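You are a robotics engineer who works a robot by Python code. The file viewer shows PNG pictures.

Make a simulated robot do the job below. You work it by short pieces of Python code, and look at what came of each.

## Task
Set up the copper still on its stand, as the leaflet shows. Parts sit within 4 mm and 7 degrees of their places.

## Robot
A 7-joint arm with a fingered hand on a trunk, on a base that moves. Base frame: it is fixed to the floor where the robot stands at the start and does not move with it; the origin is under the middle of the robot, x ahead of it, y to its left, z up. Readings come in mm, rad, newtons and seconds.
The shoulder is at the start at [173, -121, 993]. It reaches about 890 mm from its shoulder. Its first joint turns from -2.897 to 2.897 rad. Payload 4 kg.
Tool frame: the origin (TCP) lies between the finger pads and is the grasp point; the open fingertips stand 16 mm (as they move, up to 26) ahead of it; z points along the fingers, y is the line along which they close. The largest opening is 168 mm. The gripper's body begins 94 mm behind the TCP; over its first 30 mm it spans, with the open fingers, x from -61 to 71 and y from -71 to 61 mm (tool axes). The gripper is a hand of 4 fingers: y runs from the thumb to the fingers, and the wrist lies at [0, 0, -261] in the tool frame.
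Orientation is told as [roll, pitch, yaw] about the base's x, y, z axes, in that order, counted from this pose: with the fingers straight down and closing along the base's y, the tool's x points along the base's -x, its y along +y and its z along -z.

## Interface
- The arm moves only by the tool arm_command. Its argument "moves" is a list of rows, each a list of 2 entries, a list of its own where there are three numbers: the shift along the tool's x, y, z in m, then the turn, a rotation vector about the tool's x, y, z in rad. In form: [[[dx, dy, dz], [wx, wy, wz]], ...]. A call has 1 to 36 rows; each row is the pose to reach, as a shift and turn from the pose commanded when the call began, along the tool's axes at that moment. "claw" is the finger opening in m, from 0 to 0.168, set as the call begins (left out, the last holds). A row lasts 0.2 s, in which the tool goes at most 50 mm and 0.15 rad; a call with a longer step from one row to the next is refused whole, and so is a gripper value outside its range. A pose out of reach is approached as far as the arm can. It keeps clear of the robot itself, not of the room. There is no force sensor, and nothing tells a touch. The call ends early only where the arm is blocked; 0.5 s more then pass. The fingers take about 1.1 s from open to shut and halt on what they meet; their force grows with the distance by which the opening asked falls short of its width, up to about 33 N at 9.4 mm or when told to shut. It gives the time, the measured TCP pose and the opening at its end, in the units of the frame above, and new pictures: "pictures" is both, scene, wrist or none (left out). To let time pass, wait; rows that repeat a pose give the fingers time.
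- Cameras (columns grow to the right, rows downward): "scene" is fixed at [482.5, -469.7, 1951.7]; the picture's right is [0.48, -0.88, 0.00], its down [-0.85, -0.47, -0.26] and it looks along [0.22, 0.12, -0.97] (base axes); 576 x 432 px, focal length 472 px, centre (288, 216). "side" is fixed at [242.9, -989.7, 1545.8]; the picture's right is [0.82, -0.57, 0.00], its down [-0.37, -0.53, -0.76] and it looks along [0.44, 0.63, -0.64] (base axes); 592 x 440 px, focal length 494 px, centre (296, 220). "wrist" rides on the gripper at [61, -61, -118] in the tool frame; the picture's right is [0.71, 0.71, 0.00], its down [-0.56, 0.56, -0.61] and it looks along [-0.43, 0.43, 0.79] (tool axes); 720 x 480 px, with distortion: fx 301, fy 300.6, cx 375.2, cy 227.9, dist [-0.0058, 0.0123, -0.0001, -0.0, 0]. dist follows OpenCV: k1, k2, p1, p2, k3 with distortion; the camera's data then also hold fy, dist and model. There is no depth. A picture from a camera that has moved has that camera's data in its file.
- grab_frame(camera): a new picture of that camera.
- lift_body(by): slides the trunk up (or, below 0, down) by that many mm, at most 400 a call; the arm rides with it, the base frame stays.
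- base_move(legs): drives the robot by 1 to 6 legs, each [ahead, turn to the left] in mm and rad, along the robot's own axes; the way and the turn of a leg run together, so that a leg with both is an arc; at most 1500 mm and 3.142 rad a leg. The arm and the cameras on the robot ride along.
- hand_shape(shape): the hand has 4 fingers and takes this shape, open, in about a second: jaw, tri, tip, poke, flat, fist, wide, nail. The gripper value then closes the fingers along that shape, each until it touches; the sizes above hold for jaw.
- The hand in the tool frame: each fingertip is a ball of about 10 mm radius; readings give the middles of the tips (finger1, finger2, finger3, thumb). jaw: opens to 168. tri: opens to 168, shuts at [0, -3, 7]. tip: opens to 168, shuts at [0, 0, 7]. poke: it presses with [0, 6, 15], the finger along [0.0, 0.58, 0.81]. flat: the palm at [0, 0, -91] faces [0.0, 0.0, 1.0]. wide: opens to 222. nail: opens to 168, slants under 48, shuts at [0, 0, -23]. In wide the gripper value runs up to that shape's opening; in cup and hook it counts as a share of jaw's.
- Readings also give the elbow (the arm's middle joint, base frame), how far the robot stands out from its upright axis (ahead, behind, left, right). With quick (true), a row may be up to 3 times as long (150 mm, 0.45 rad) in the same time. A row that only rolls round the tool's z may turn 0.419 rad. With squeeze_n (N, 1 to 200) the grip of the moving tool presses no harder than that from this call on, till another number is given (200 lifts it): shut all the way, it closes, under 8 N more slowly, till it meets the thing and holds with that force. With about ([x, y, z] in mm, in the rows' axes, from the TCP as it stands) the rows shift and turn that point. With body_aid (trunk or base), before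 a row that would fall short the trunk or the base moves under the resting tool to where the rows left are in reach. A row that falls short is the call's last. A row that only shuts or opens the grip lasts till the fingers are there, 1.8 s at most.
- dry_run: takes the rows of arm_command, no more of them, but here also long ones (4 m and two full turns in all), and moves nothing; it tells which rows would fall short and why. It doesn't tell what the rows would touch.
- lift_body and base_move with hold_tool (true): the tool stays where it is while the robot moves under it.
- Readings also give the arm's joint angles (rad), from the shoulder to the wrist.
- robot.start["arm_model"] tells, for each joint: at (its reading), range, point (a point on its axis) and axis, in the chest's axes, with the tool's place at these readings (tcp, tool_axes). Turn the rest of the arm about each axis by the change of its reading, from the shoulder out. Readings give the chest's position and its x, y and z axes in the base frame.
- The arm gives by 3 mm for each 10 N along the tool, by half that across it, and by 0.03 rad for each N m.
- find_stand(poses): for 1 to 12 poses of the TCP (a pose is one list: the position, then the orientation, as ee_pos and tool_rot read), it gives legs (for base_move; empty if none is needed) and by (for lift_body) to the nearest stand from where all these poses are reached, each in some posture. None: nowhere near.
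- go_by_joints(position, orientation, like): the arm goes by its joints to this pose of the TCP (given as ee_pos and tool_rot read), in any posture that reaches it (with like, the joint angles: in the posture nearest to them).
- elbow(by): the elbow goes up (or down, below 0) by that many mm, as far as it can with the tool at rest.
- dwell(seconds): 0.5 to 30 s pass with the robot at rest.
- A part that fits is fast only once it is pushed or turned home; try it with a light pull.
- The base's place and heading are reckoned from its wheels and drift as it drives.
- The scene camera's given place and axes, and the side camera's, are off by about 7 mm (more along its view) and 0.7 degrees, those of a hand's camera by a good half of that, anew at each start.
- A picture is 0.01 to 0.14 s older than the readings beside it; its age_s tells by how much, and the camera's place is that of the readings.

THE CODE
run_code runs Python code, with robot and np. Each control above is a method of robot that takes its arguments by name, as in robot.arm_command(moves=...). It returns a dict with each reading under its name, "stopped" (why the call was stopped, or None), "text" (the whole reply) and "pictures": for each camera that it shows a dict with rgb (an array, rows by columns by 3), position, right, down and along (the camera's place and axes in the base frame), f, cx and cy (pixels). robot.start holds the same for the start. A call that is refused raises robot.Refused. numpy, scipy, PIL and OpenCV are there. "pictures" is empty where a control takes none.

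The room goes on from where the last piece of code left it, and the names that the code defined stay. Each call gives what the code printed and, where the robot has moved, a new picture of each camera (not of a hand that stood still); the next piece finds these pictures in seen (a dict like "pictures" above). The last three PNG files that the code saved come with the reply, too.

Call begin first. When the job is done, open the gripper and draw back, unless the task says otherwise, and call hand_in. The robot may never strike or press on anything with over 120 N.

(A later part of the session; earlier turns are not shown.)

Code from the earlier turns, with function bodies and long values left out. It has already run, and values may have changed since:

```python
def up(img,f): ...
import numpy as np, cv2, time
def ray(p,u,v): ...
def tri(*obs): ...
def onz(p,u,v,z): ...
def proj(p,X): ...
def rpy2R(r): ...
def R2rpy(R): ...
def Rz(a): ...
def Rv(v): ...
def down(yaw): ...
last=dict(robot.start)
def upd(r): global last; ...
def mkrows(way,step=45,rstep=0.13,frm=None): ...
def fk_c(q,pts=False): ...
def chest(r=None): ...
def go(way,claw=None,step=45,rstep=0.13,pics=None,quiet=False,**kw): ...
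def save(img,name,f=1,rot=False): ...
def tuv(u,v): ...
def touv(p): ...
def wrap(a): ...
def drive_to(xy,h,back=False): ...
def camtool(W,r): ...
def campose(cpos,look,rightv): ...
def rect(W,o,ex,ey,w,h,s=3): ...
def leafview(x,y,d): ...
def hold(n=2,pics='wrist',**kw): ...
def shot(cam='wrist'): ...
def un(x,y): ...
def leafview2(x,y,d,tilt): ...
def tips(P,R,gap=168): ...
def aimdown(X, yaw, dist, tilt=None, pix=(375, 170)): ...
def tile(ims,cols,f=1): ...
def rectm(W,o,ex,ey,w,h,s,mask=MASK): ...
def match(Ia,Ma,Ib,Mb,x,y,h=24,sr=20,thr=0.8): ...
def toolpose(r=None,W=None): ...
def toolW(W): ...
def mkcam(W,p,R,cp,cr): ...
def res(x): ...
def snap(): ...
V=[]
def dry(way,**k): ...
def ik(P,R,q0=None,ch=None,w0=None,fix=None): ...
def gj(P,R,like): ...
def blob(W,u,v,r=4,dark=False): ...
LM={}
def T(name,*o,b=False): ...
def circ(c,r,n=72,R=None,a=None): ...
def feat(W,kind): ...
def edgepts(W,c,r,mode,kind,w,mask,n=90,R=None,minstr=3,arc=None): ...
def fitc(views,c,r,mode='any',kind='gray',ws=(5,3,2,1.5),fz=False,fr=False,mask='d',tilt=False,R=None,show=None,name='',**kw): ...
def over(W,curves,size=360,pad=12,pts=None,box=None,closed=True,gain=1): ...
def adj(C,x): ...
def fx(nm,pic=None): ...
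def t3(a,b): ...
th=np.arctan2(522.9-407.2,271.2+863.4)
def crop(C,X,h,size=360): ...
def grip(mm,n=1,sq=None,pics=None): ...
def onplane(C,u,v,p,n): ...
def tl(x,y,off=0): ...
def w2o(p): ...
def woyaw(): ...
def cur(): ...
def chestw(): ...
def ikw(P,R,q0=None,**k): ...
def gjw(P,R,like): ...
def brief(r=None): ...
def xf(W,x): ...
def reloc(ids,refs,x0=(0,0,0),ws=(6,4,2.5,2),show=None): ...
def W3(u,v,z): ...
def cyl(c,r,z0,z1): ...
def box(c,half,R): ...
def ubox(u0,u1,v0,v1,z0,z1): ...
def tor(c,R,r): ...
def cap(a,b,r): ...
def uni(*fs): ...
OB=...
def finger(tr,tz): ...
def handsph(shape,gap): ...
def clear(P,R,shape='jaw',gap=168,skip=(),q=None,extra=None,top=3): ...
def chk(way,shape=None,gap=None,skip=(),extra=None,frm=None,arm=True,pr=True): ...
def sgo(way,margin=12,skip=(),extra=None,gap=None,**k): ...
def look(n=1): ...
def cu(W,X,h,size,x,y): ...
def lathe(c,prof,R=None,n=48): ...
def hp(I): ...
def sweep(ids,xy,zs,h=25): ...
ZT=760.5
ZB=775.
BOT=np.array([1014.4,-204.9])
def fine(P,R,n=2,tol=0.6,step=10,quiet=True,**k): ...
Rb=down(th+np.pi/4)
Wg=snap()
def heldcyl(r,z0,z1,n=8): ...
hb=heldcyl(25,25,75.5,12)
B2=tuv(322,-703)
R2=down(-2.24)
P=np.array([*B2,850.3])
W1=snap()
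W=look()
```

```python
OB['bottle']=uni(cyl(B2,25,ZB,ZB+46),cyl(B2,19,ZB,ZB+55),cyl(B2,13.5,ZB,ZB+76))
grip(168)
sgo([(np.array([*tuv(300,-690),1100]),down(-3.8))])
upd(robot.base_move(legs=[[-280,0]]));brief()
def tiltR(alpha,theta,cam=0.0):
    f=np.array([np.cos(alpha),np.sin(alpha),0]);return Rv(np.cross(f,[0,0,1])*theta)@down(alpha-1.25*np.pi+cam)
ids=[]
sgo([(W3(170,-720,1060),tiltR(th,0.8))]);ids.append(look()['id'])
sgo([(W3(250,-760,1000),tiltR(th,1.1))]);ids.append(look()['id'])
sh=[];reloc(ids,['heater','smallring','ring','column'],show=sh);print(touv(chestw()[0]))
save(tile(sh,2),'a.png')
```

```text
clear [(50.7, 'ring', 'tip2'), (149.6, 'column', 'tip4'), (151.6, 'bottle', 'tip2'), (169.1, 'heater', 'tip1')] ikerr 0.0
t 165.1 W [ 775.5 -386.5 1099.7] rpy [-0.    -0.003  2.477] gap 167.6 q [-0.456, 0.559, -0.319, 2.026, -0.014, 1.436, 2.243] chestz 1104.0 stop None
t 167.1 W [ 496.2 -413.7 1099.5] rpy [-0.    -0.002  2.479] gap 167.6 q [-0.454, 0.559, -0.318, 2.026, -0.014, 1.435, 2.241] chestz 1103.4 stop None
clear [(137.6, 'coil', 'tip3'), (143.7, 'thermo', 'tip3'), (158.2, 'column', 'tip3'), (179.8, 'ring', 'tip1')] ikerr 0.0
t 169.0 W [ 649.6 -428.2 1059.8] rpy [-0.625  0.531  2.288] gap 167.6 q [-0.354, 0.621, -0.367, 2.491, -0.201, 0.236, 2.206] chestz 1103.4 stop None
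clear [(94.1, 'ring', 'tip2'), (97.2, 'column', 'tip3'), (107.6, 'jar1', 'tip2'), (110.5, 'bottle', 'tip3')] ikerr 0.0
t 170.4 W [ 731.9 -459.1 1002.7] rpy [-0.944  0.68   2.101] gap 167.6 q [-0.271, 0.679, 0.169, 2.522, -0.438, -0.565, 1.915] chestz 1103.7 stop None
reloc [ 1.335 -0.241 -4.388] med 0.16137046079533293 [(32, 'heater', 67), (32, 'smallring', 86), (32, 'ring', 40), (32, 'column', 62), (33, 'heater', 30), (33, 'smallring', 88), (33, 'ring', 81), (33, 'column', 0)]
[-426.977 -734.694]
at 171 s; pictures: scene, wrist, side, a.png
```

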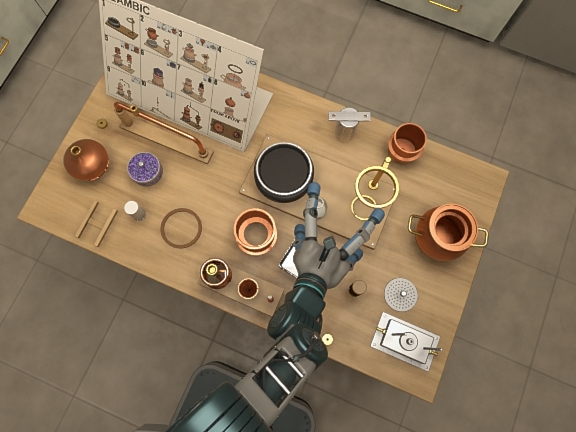

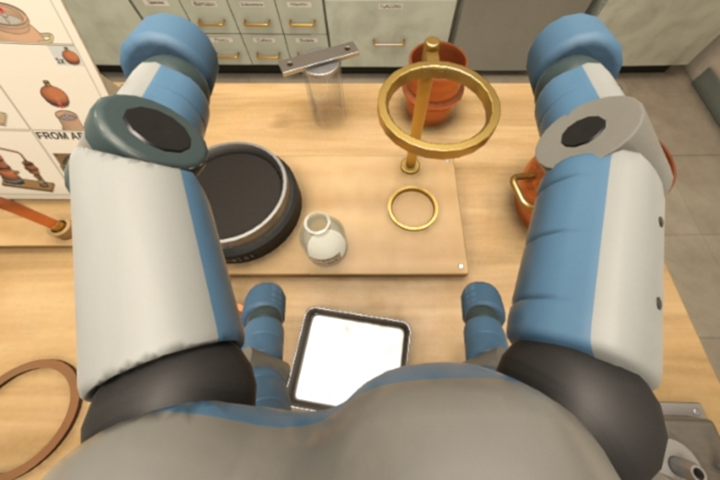

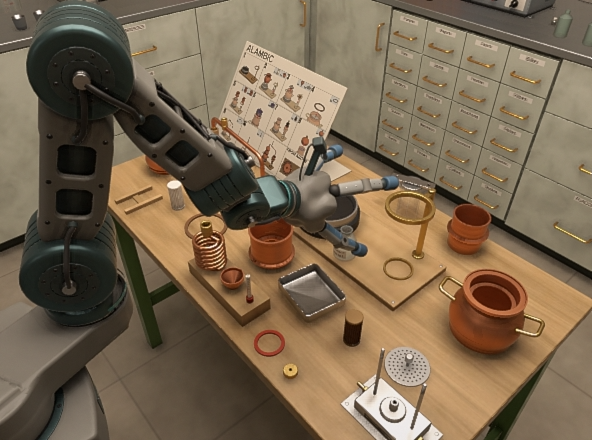

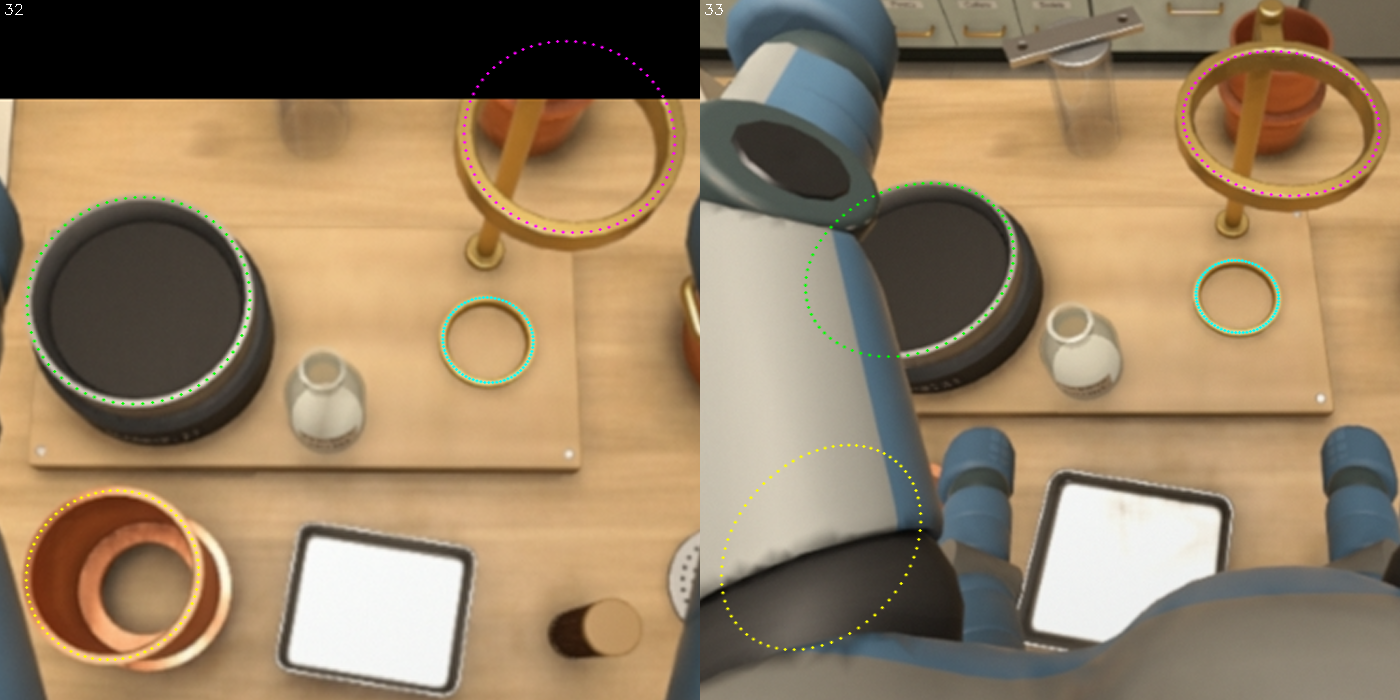

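```python
cl,rl=fitc([32,33,31],[*B2,ZB+76],12.1,'ridge','gray',ws=(2,1.5,1.5),name='lip',minstr=2,mask=None)
B2m=cl[:2].copy()
OB['ring']=uni(tor([867.8,-499.8,946],45.6,6.4),cap([935.6,-492.6,775],[935.6,-492.6,955],7),cap([912,-495,946],[935,-492.6,946],7))
AX=np.array([867.6,-499.75])
def graspA(xy,theta,alpha=None,dz=0):
    R=tiltR(th if alpha is None else alpha,theta);phi=np.arctan(np.cos(theta));h=68.5-21.4*np.cos(phi)*np.sin(theta)
    return np.array([*xy,ZB+h+dz])-R[:,2]*7,R
for t in (55,60,63,66,70):
    t=np.radians(t)
    P,R=graspA(B2m,t);q,e=ikw(P,R);print(round(np.degrees(t)),'pick',clear(P,R,'jaw',94,q=q,top=5),q.round(2))
    P,R=graspA(AX,t);q,e=ikw(P,R);print('   place',clear(P,R,'jaw',94,skip=('bottle',),q=q,top=4))
    P,R=graspA(AX,t,dz=12);print('   high',clear(P,R,'jaw',50,skip=('bottle',),top=2))
```

```text
lip c [ 799.74 -394.62  851.61] r 12.19  n [84, 90, 71] med px 0.17
55 pick [(7.2, 'column', 'prox3'), (10.0, 'bottle', 'tip2'), (11.1, 'board', 'tip2'), (13.9, 'tray', 'dist2'), (23.9, 'heater', 'tip3')] [-0.64  0.88  0.88  1.96 -0.25 -0.64  2.07]
   place [(9.3, 'ring', 'cam'), (10.2, 'smallring', 'tip3'), (11.1, 'board', 'tip2'), (25.6, 'table', 'tip2')]
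   high [(12.2, 'ring', 'prox1'), (30.0, 'smallring', 'tip2')]
60 pick [(6.1, 'tray', 'prox2'), (7.8, 'column', 'prox3'), (7.9, 'board', 'tip2'), (8.7, 'bottle', 'tip2'), (21.8, 'heater', 'tip3')] [-0.59  0.83  0.94  2.01 -0.32 -0.81  2.  ]
   place [(6.9, 'smallring', 'tip3'), (7.9, 'board', 'tip2'), (10.2, 'ring', 'cam'), (22.4, 'table', 'tip2')]
   high [(19.6, 'ring', 'prox1'), (27.6, 'smallring', 'tip2')]
63 pick [(1.4, 'tray', 'prox2'), (6.1, 'board', 'tip2'), (7.9, 'bottle', 'tip2'), (8.4, 'column', 'prox3'), (20.5, 'heater', 'tip3')] [-0.54  0.78  0.98  2.03 -0.37 -0.92  1.94]
   place [(5.0, 'smallring', 'tip3'), (6.1, 'board', 'tip2'), (13.0, 'ring', 'cam'), (20.6, 'table', 'tip2')]
   high [(20.7, 'ring', 'cam'), (26.1, 'smallring', 'tip3')]
66 pick [(-3.0, 'tray', 'prox2'), (4.5, 'board', 'tip2'), (7.2, 'bottle', 'tip2'), (8.9, 'column', 'prox3'), (9.6, 'thermo', 'wrist')] [-0.45  0.67  1.02  2.06 -0.42 -1.04  1.89]
   place [(3.4, 'smallring', 'tip3'), (4.5, 'board', 'tip2'), (17.1, 'ring', 'cam'), (19.0, 'table', 'tip2')]
   high [(22.9, 'ring', 'cam'), (24.4, 'smallring', 'tip3')]
70 pick [(-8.8, 'thermo', 'wrist'), (-6.6, 'tray', 'prox2'), (2.5, 'board', 'tip2'), (6.4, 'bottle', 'tip2'), (9.6, 'column', 'prox3')] [-0.29  0.45  1.08  2.08 -0.45 -1.21  1.87]
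   place [(1.4, 'smallring', 'tip3'), (2.5, 'board', 'tip2'), (17.0, 'table', 'tip2'), (24.0, 'ring', 'cam')]
   high [(22.3, 'smallring', 'tip2'), (24.8, 'board', 'prox2')]
at 171 s; pictures: none, as the robot has not moved
```

```python
OB['bottle']=uni(cyl(B2m,25.3,ZB,ZB+46),cyl(B2m,19,ZB,ZB+55),cyl(B2m,13.5,ZB,ZB+76))
OB['column']=uni(cyl(LM['column'],55,ZT,790),cyl(LM['column'],50.5,ZT,847))
OB['tray']=box(W3(191,-737,773),[47,58,14],Rz(th-0.12))
grip(92,2);print(last['fingertips'])
PA,RA=graspA(B2m,np.radians(60))
sgo([(PA-RA[:,2]*70+[0,0,60],RA,30),(PA-RA[:,2]*55+[0,0,8],RA,15)],margin=5)
fine(PA-RA[:,2]*55+[0,0,8],RA)
W=look()
BP=[(25.3,2),(25.3,44),(12,62),(13.5,76)]
def fcrop(X,h=70,size=500,curves=()):
    o=[]
    for nm in('side','scene'):
        C=fx(nm);u=proj(C,X)[0];o.append(over(C,list(curves),size=size,box=(u[0],u[1],h)))
    return o
save(tile([over(W,lathe([*B2m,ZB],BP),size=500,pad=50)]+fcrop(PA),3),'a.png')
```

```text
[[56.0, 0.1, 6.4], [0.1, 55.0, 6.9], [-55.4, -0.2, 7.4], [-0.9, -55.4, 7.1]]
clear [(1.2, 'column', 'prox3'), (35.0, 'tray', 'tip2'), (43.5, 'bottle', 'tip2'), (53.9, 'board', 'tip3')] ikerr 0.0
Traceback (most recent call last):
  File "code44", line 7, in <module>
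    sgo([(PA-RA[:,2]*70+[0,0,60],RA,30),(PA-RA[:,2]*55+[0,0,8],RA,15)],margin=5)
    ~~~^^^^^^^^^^^^^^^^^^^^^^^^^^^^^^^^^^^^^^^^^^^^^^^^^^^^^^^^^^^^^^^^^^^^^^^^^
  File "code34", line 83, in sgo
    assert d>=margin,'too close'
           ^^^^^^^^^
AssertionError: too close
at 173 s; pictures: scene, wrist, side
```

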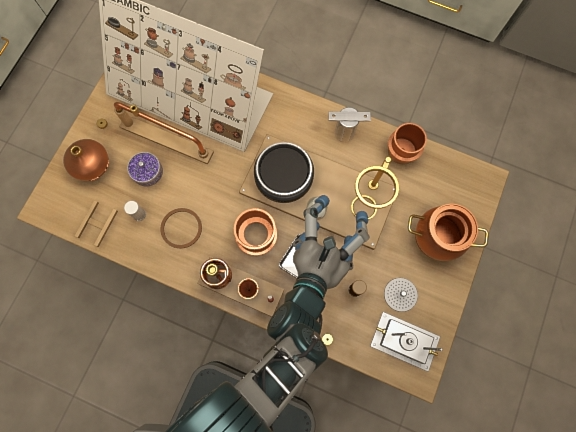

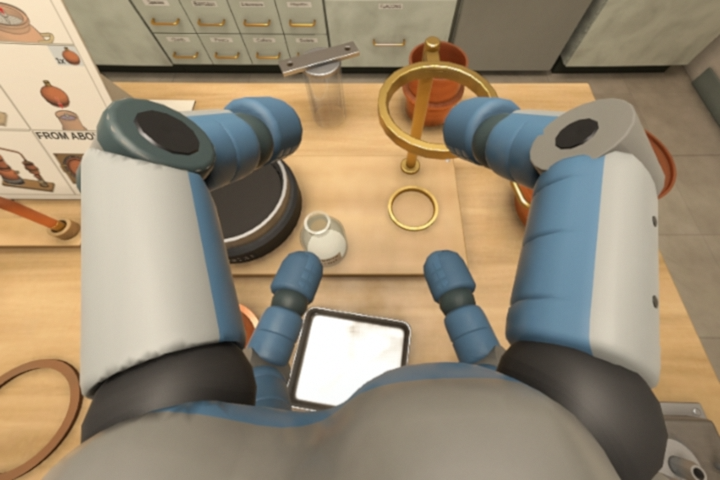

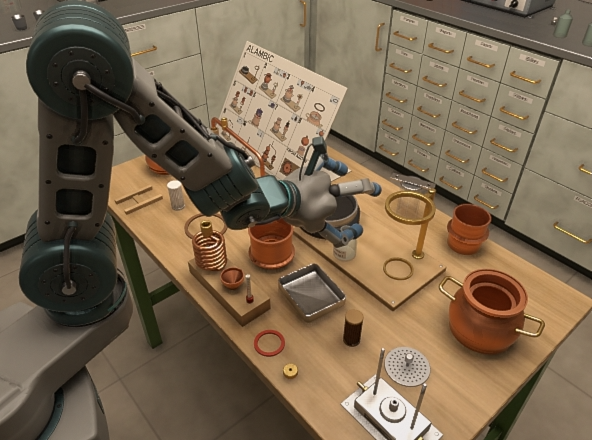

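```python
def unwrap(W,c,r,z0,z1,a0,span=1.6,s=8):
    a=np.arange(-span,span,1/(r*s))+a0;z=np.arange(z1,z0,-1/s)
    A,Z=np.meshgrid(a,z);X=np.stack([c[0]+r*np.cos(A),c[1]+r*np.sin(A),Z],-1).reshape(-1,3)
    uv=proj(W,X).astype(np.float32).reshape(A.shape+(2,));im=cv2.remap(W['rgb'],uv[...,0],uv[...,1],cv2.INTER_CUBIC)
    for d in range(-90,91,15):
        x=int((np.radians(d)+span)*r*s);cv2.line(im,(x,0),(x,12),(255,0,0),1);cv2.putText(im,str(d),(x-10,24),0,.4,(255,0,0),1)
    return im
save(np.vstack([unwrap(V[i],B2m,25.3,ZB,ZB+48,th+np.pi) for i in (32,33)]),'a.png')
for al in (0,.1,.2,.3):
    PA,RA=graspA(B2m,np.radians(60),th+al);f=np.array([np.cos(th+al),np.sin(th+al),0])
    chk([(PA-f*45+[0,0,110],RA),(PA-f*35+[0,0,45],RA),(PA,RA)])
```

```text
clear [(1.7, 'column', 'prox3'), (8.6, 'board', 'tip2'), (8.9, 'bottle', 'tip2'), (13.2, 'tray', 'prox2')] ikerr 0.0
clear [(8.6, 'board', 'tip2'), (8.9, 'bottle', 'tip3'), (12.1, 'column', 'prox3'), (16.4, 'tray', 'prox2')] ikerr 0.0
clear [(8.6, 'board', 'tip2'), (8.9, 'bottle', 'tip2'), (17.8, 'tray', 'dist3'), (21.9, 'column', 'prox3')] ikerr 0.0
clear [(8.6, 'board', 'tip2'), (8.9, 'bottle', 'tip3'), (12.5, 'tray', 'dist3'), (23.1, 'table', 'tip2')] ikerr 0.0
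at 173 s; pictures: a.png
```

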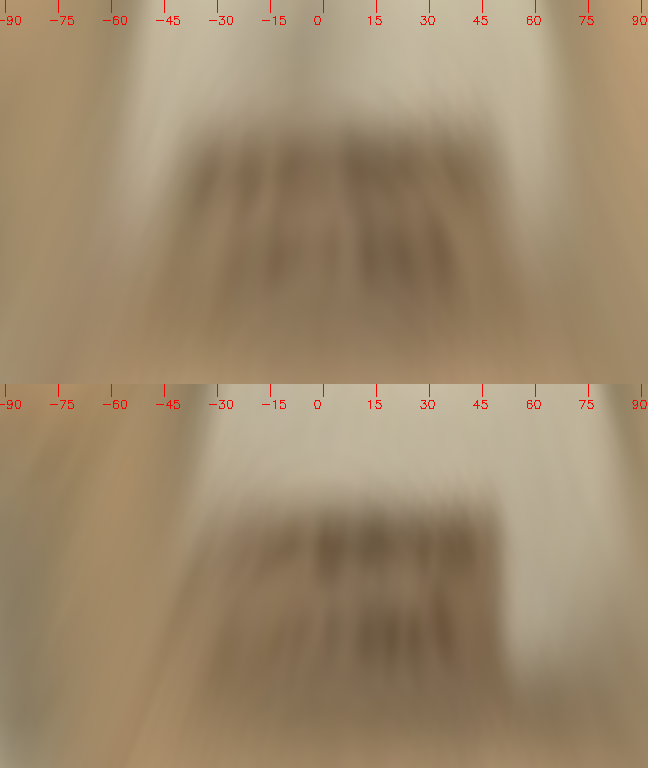

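```python
al=0.15
PA,RA=graspA(B2m,np.radians(60),th+al);f=np.array([np.cos(th+al),np.sin(th+al),0])
sgo([(PA-f*45+[0,0,110],RA,30),(PA-f*35+[0,0,45],RA,15)],margin=5)
fine(PA-f*35+[0,0,45],RA)
W=look()
BP=[(25.3,2),(25.3,44),(12,62),(13.5,76)]
def fcrop(X,h=70,size=500,curves=()):
    o=[]
    for nm in('side','scene'):
        C=fx(nm);u=proj(C,X)[0];o.append(over(C,list(curves),size=size,box=(u[0],u[1],h)))
    return o
save(tile([over(W,lathe([*B2m,ZB],BP),size=500,pad=50)]+fcrop(PA),3),'a.png')
```

```text
clear [(19.2, 'column', 'prox3'), (35.7, 'bottle', 'tip2'), (38.9, 'ring', 'tip1'), (46.2, 'tray', 'tip3')] ikerr 0.0
t 175.2 W [ 758.8 -404.6  875.4] rpy [-0.888  0.661  2.283] gap 92.0 q [-0.215, 0.511, 0.733, 2.318, -0.588, -0.822, 1.665] chestz 1104.1 stop None
fine err [0.6 0.1 0.1] [-1. -1. -2.] gap 92.0
at 177 s; pictures: scene, wrist, side, a.png
```

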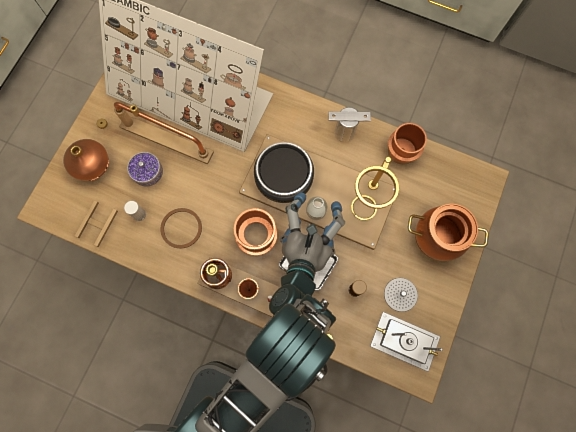

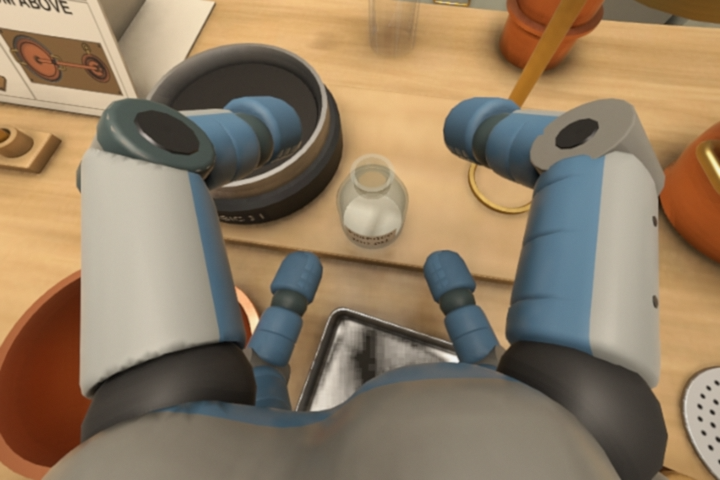

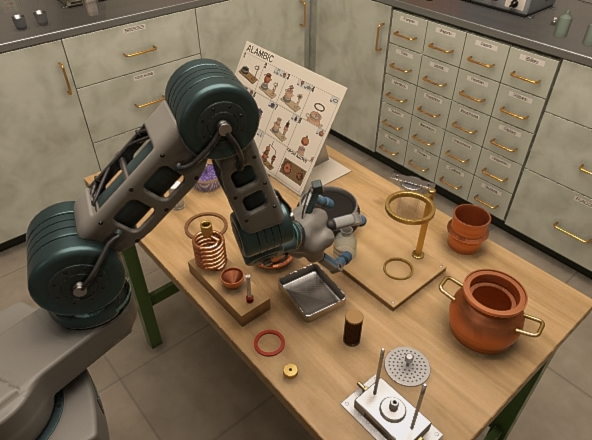

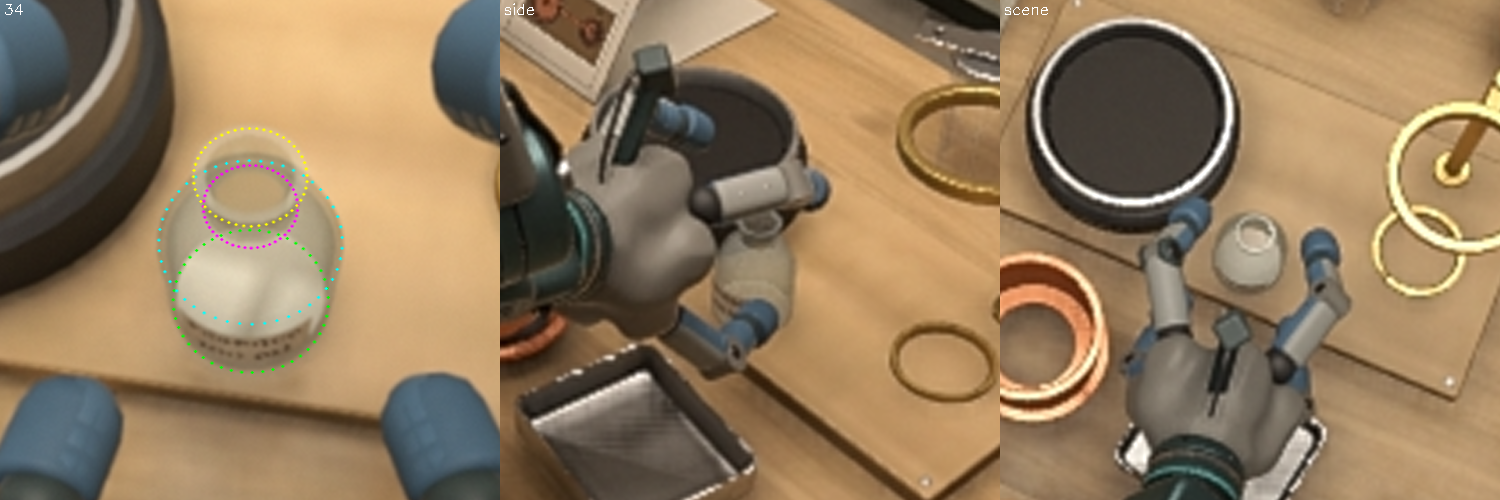

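```python
sgo([(PA,RA,8)],margin=5);fine(PA,RA)
W0_=look()
grip(72,2,sq=5);print(last['finger_gap'],last['fingertips']);W1=snap()
save(tile([over(W0_,lathe([*B2m,ZB],BP),size=500,pad=70),over(W1,lathe([*B2m,ZB],BP),size=500,pad=70)]+fcrop(PA,45)[:1],3),'a.png')
```

```text
clear [(8.5, 'board', 'tip2'), (9.0, 'bottle', 'tip2'), (17.1, 'column', 'prox3'), (18.6, 'tray', 'prox2')] ikerr 0.0
t 178.7 W [ 793.5 -395.9  829.8] rpy [-0.888  0.659  2.291] gap 92.0 q [-0.319, 0.62, 0.967, 2.056, -0.588, -0.789, 1.669] chestz 1108.0 stop None
fine err [ 0.7 -0.8  0.2] [ 1. -1. -3.] gap 92.0
71.5 [[46.3, 0.9, 6.7], [-0.8, 46.4, 7.4], [-45.3, 0.0, 5.8], [0.1, -45.7, 7.9]]
at 182 s; pictures: scene, wrist, side, a.png
```

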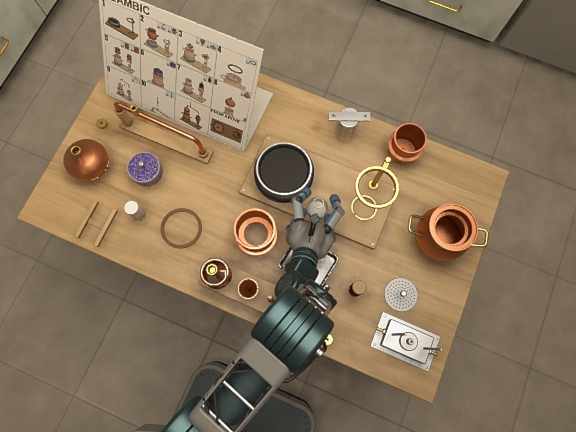

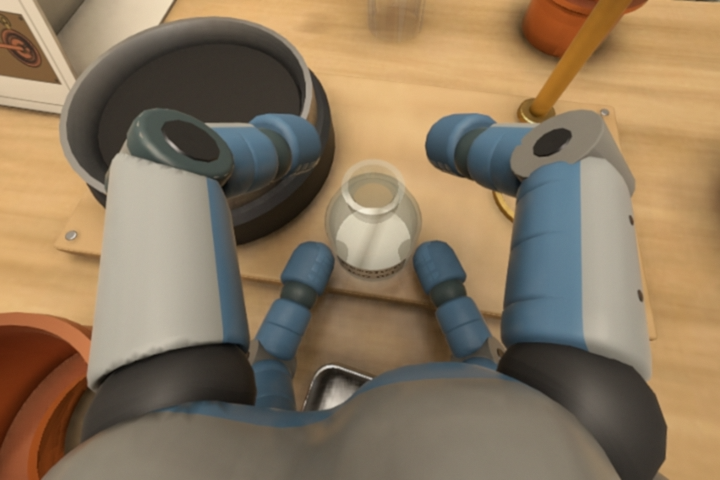

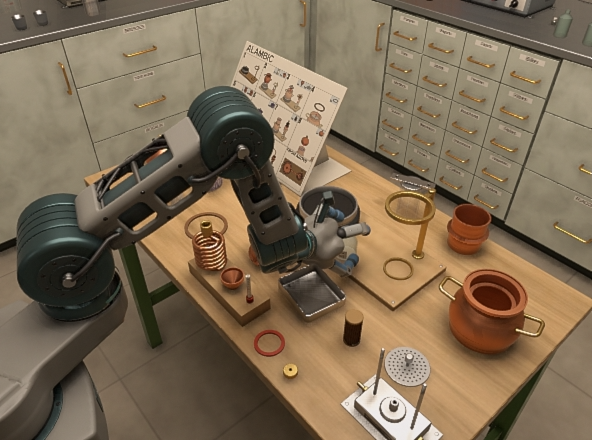

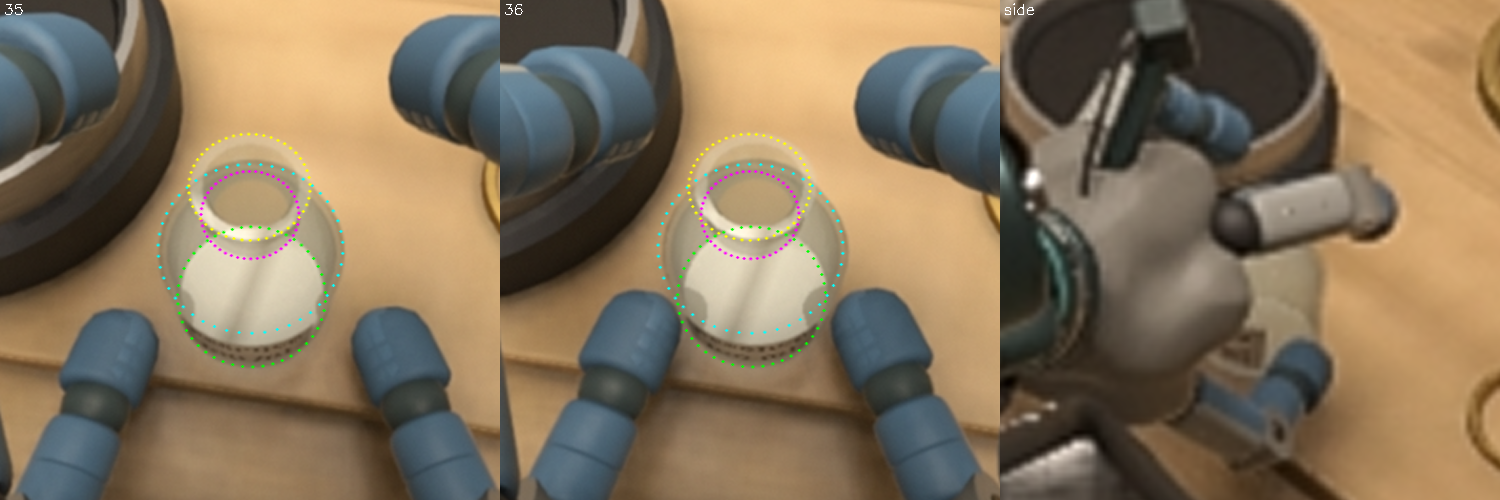

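```python
ims=[]
for g in (58,42):
    grip(g,2,sq=5);print(last['finger_gap'],last['fingertips']);W1=snap();ims.append(over(W1,lathe([*B2m,ZB],BP),size=500,pad=70))
save(tile(ims+fcrop(PA,45)[:1],3),'a.png')
```

```text
58.4 [[37.9, -0.1, 6.8], [0.0, 40.4, 8.4], [-41.7, -0.4, 6.5], [-0.2, -37.4, 5.3]]
52.0 [[28.0, 0.2, 4.9], [0.7, 38.8, 7.0], [-39.4, 0.5, 6.7], [0.2, -31.1, 5.1]]
at 186 s; pictures: scene, wrist, side, a.png
```

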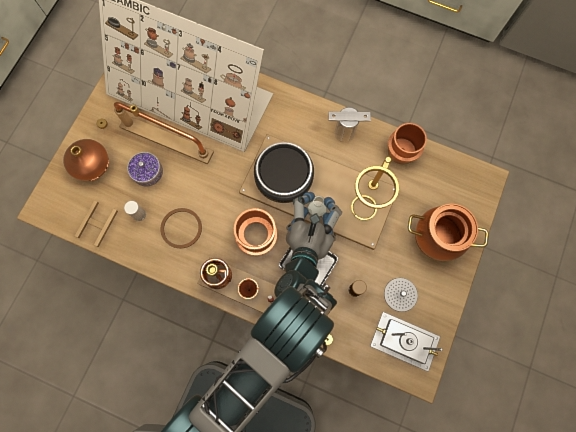

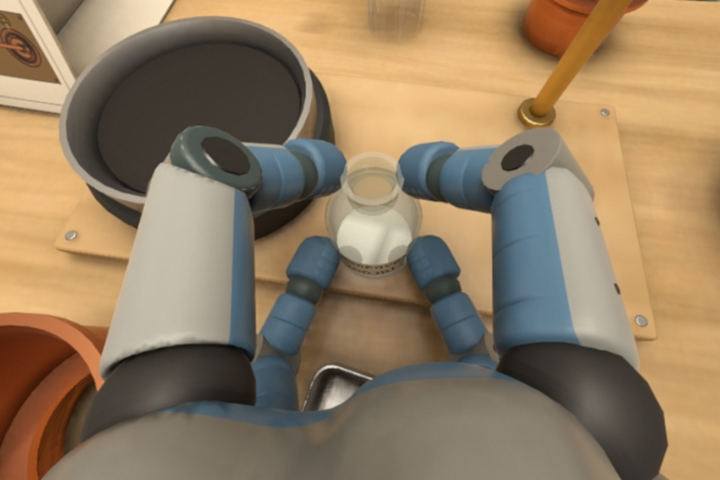

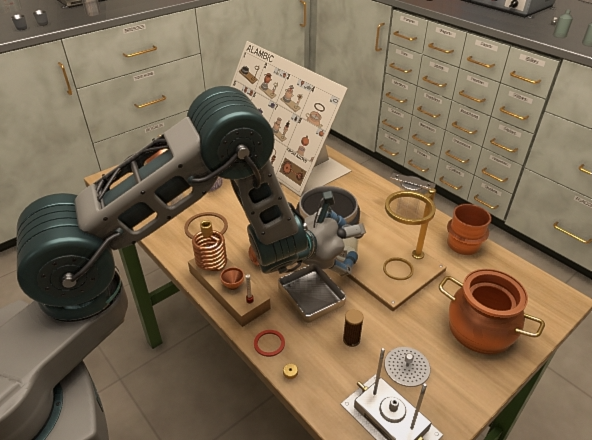

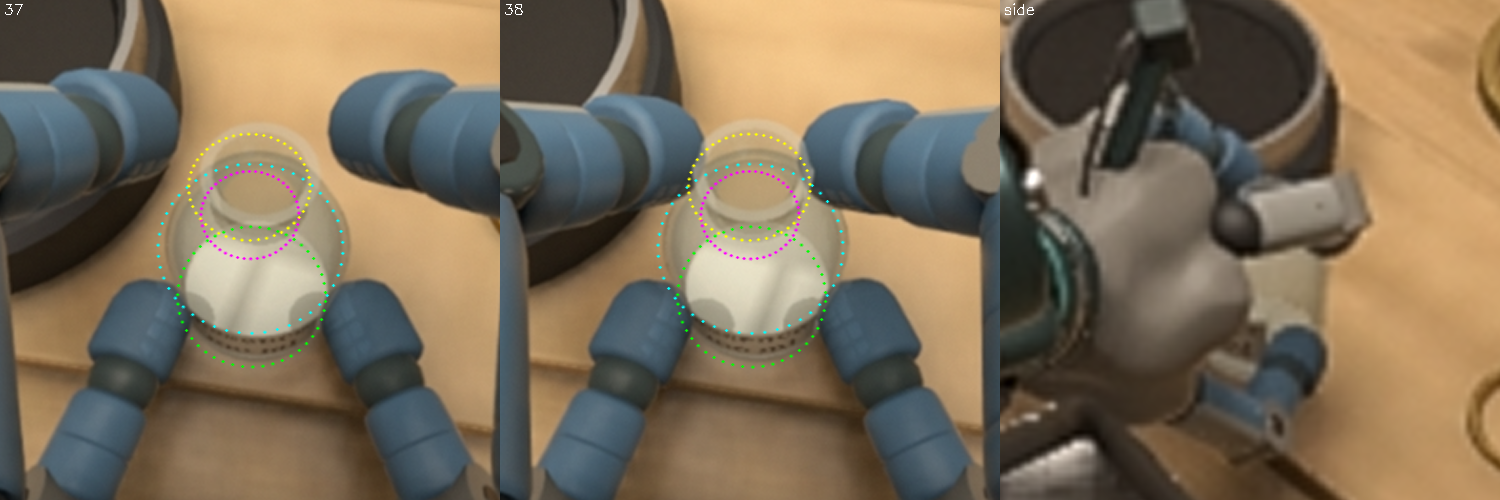

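```python
ims=[]
grip(0,3,sq=6);print(last['finger_gap'],last['fingertips']);W1=snap();ims.append(over(W1,lathe([*B2m,ZB],BP),size=500,pad=70))
go([(PA+[0,0,13],RA,4)]);hold(3,None);print(last['finger_gap'],last['fingertips']);W1=snap();ims.append(over(W1,lathe([*B2m,ZB+13],BP),size=500,pad=70))
save(tile(ims+fcrop(PA,45)[:1],3),'a.png')
```

```text
52.0 [[28.0, 0.2, 4.9], [0.0, 38.4, 6.2], [-39.4, 0.5, 6.7], [0.2, -31.1, 5.1]]
t 187.6 W [ 794.5 -396.4  843.8] rpy [-0.886  0.658  2.283] gap 52.0 q [-0.337, 0.634, 0.911, 2.08, -0.557, -0.768, 1.71] chestz 1108.0 stop None
52.0 [[28.0, 0.2, 4.9], [0.0, 38.4, 6.2], [-39.4, 0.5, 6.7], [0.2, -31.1, 5.1]]
at 188 s; pictures: scene, wrist, side, a.png
```

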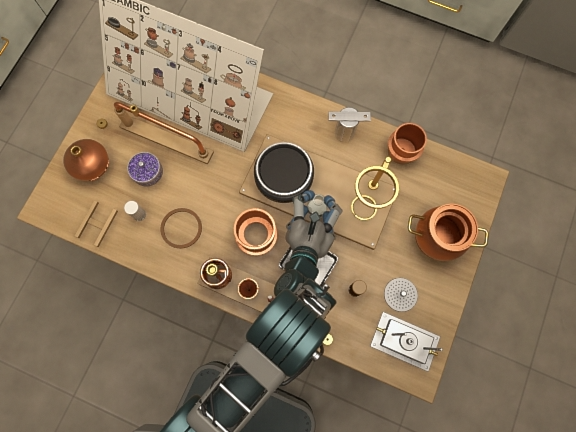

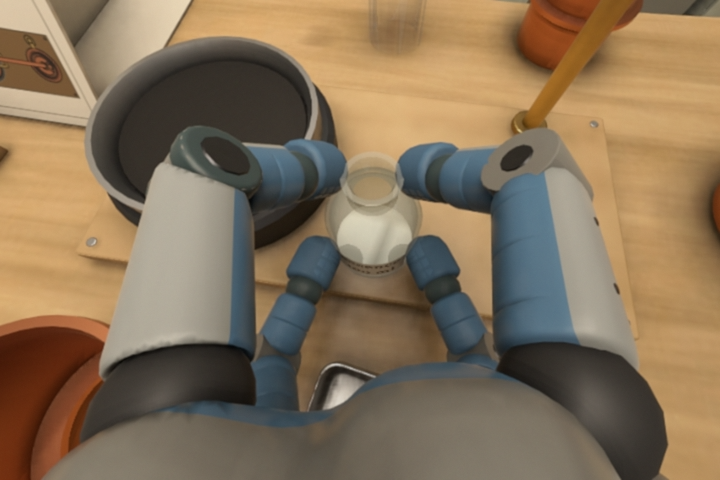

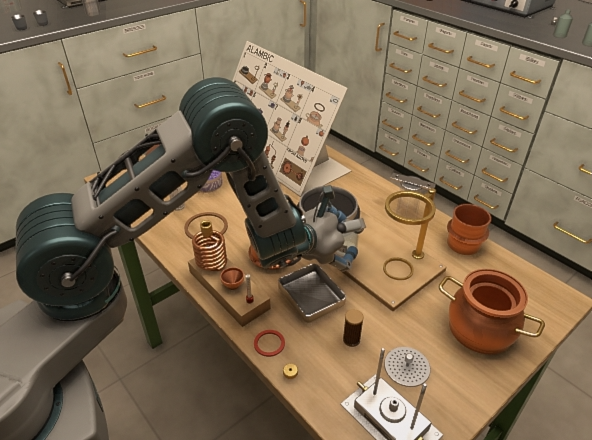

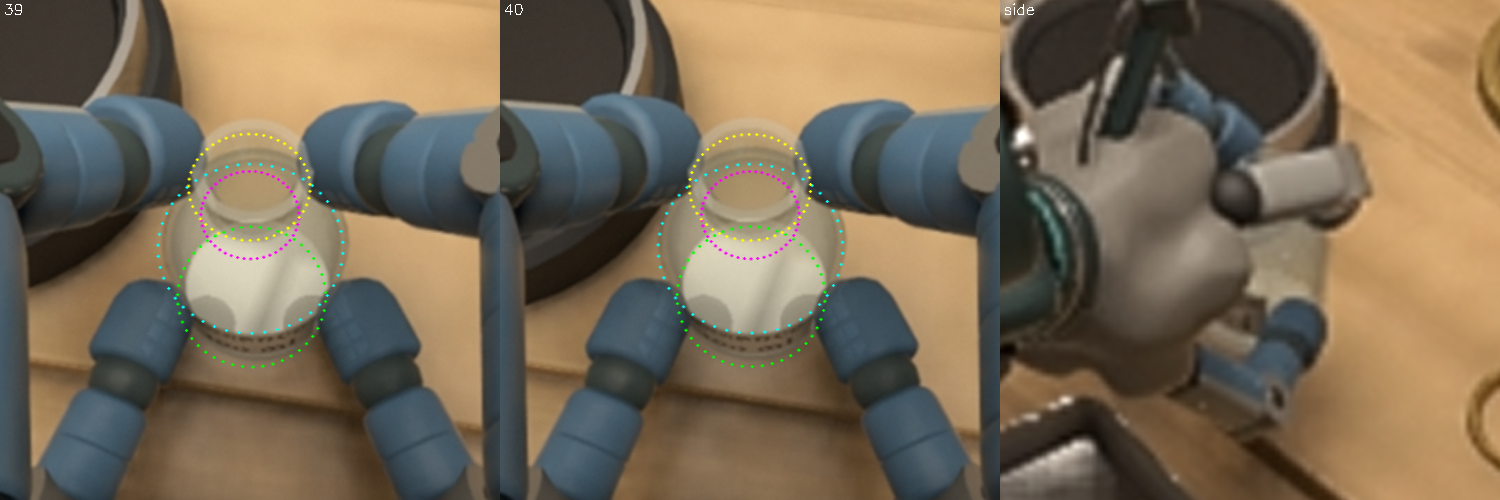

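```python
sh=[]
c1,_=fitc([W1],[*(B2m+f[:2]*2.5),ZB+76+15],13.7,'any',ws=(2,1.5,1),fr=True,mask=None,show=sh,name='lip outer',minstr=1.5)
c0,_=fitc([W0_],[*(B2m),ZB+76],13.7,'any',ws=(2,1.5,1),fr=True,mask=None,show=sh,name='lip outer before',minstr=1.5)
print('tool',W1['tp'],W0_['tp'])
dl=(c1-W1['tp'])-(c0-W0_['tp']);print('shift in grip',dl,dl@f)
save(tile(sh,2),'a.png')
```

```text
lip outer c [ 804.35 -393.32  863.58] r 13.70  n [76] med px 0.25
lip outer before c [ 800.67 -394.62  849.37] r 13.70  n [88] med px 0.13
tool [ 794.333 -396.43   844.036] [ 794.556 -397.267  830.504]
shift in grip [3.901 0.463 0.671] 3.8937831711434785
at 188 s; pictures: a.png
```

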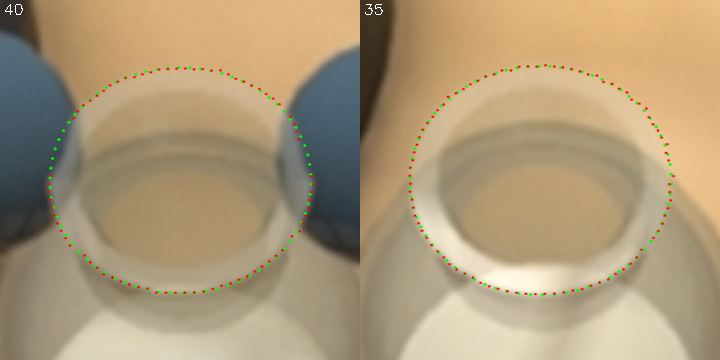

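```python
bt=W0_['tR'].T@(np.array([*B2m,ZB])+dl*[.92,.92,1]-W0_['tp'])   # bottle foot in tool frame
RP=tiltR(th+0.08,np.radians(60));PP=np.array([*AX,ZB])-RP@bt
OB.pop('bottle')
def heldsph(foot,axis,prof,n=12):
    e1=np.cross(axis,[1,.3,0]);e1/=np.linalg.norm(e1);e2=np.cross(axis,e1)
    return np.array([[*(foot+axis*z+(e1*np.cos(a)+e2*np.sin(a))*max(r-2,0)),2] for r,z in prof for a in np.arange(n)*2*np.pi/n])
hb=heldsph(bt,RA.T@[0,0,1],[(25.3,2),(25.3,25),(25.3,44),(13.5,74)])
sgo([(PA+[0,0,15],RA),(PP+[0,0,15],RP,12)],extra=hb,margin=6,gap=46)
fine(PP+[0,0,13],RP)
W=look()
foot=W['tp']+W['tR']@bt;print(foot)
save(tile([over(W,lathe(foot,BP)+[circ([*AX,779.2],31.5)],size=500,pad=50)]+fcrop(PP,50),3),'a.png')
```

```text
clear [(9.0, 'smallring', 'held'), (15.0, 'board', 'held'), (17.0, 'ring', 'prox1'), (24.8, 'heater', 'held')] ikerr 0.0
t 191.2 W [ 858.1 -501.9  845.7] rpy [-0.876  0.66   2.227] gap 51.9 q [-0.171, 0.607, 0.986, 1.798, -0.532, -0.55, 1.768] chestz 1108.0 stop None
fine err [-0.2 -1.7 -0. ] [5. 4. 3.] gap 51.9
[ 867.209 -501.325  788.868]
at 193 s; pictures: scene, wrist, side, a.png
```

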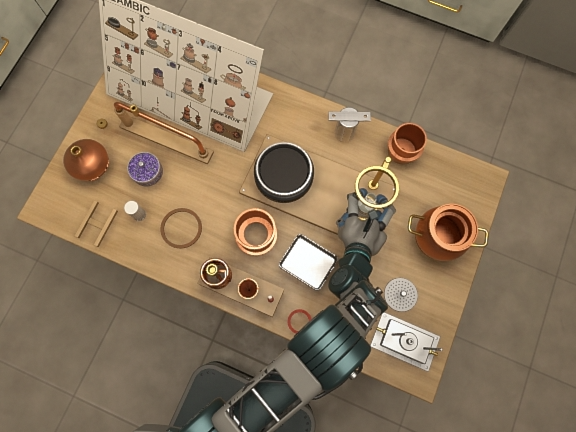

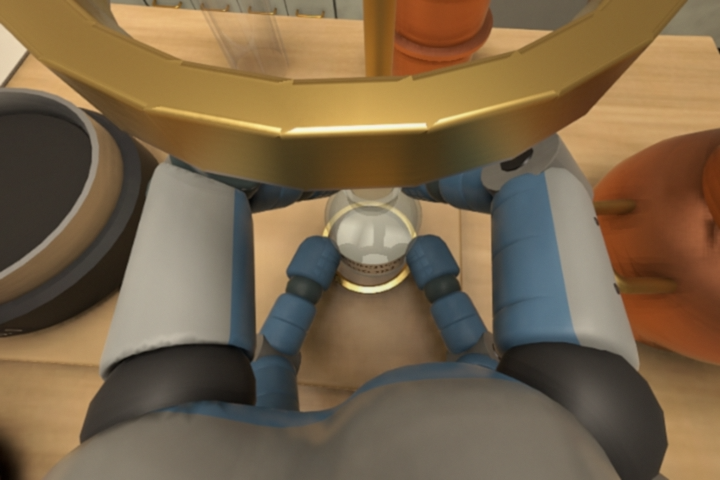

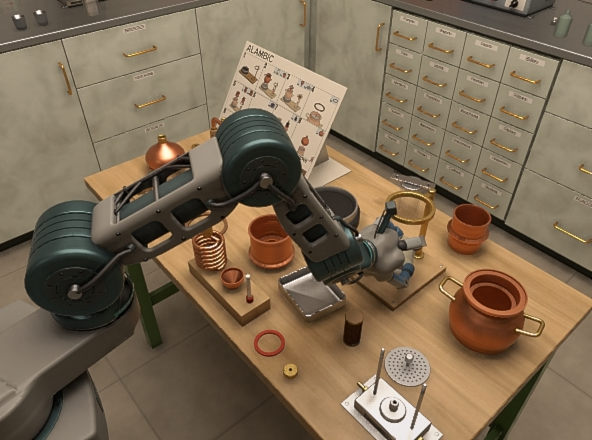

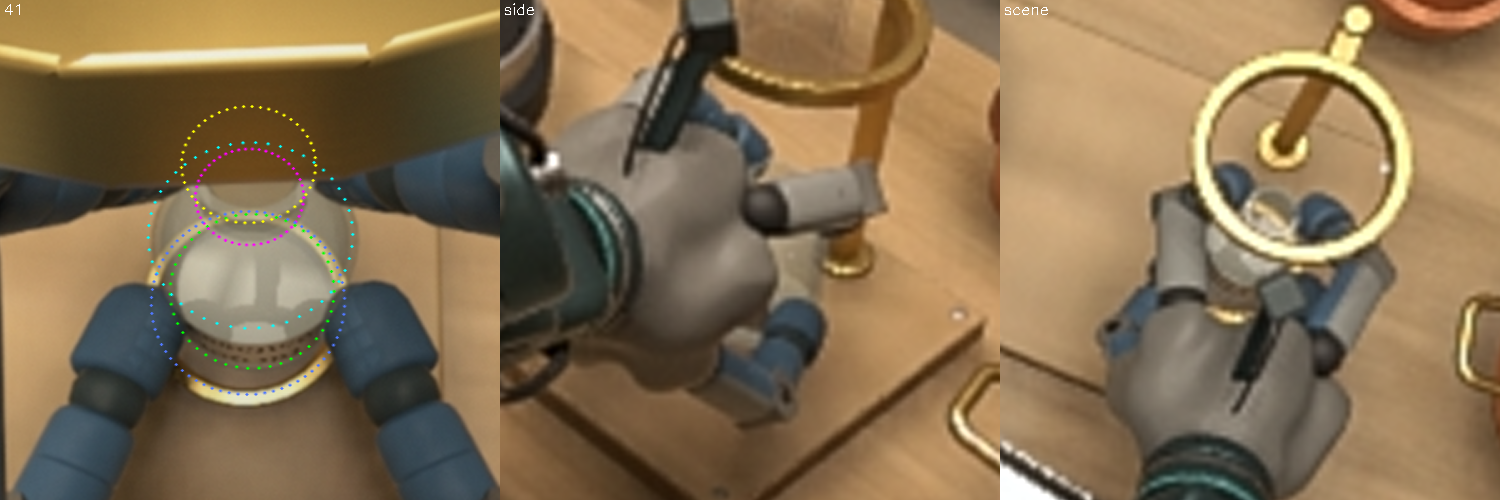

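```python
PP2=PP+[-0.8,0.7,0]
fine(PP2+[0,0,8],RP,3)
W=look()
foot=W['tp']+W['tR']@bt;print(foot)
save(tile([over(W,lathe(foot,BP[:2])+[circ([*AX,779.2],31.5)],size=800,pad=20)],1),'a.png')
```

```text
fine err [-0.   0.1  0.2] [-1. -1. -4.] gap 51.4
[ 866.523 -499.741  783.791]
at 197 s; pictures: scene, wrist, side, a.png
```

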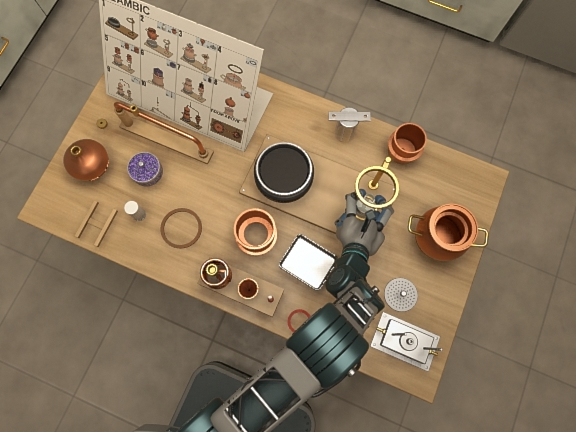

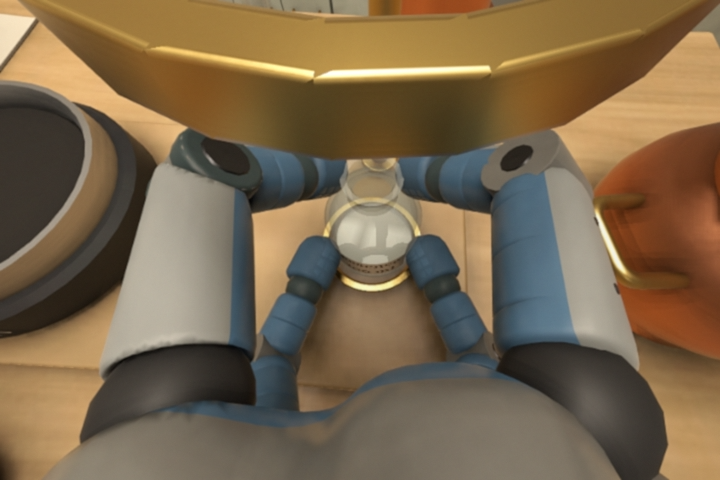

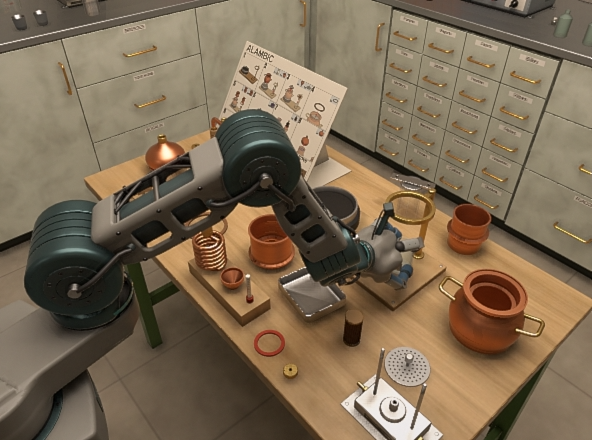

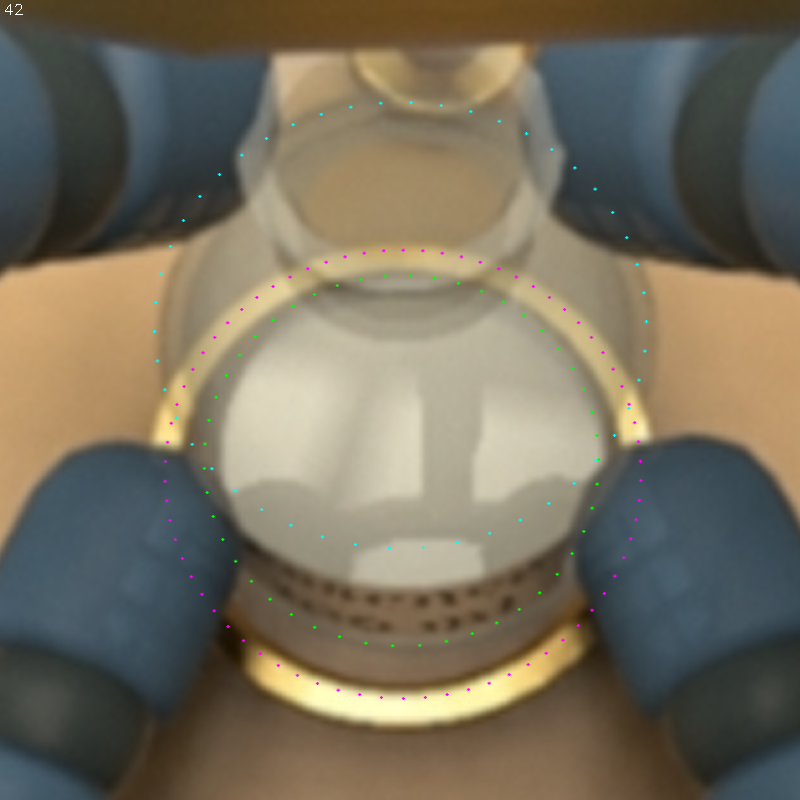

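```python
go([(PP2+[0,0,-0.3],RP,3)]);fine(PP2+[0,0,-0.3],RP,1)
ims=[over(look(),lathe([*AX,ZB],BP),size=500,pad=40)]
for g in (62,74,90):
    grip(g,2);print(last['finger_gap'],last['fingertips'])
W=snap();ims.append(over(W,lathe([*AX,ZB],BP),size=500,pad=40))
save(tile(ims+fcrop(PP,50)[:1],3),'a.png')
```

```text
t 198.0 W [ 858.4 -499.4  831.2] rpy [-0.886  0.656  2.218] gap 50.2 q [-0.168, 0.6, 1.035, 1.775, -0.543, -0.576, 1.759] chestz 1108.0 stop None
fine err [0.  0.7 1.8] [4. 2. 2.] gap 45.9
62.2 [[39.6, -0.7, 6.6], [-0.9, 39.5, 6.2], [-40.3, 0.3, 6.7], [-0.2, -40.4, 6.3]]
75.2 [[46.4, 0.3, 6.1], [0.4, 46.5, 5.6], [-46.4, 0.4, 6.6], [-0.4, -46.9, 6.1]]
89.8 [[54.6, -0.2, 6.5], [0.8, 54.1, 6.0], [-54.5, -0.4, 6.8], [-0.4, -53.6, 5.5]]
at 203 s; pictures: scene, wrist, side, a.png
```

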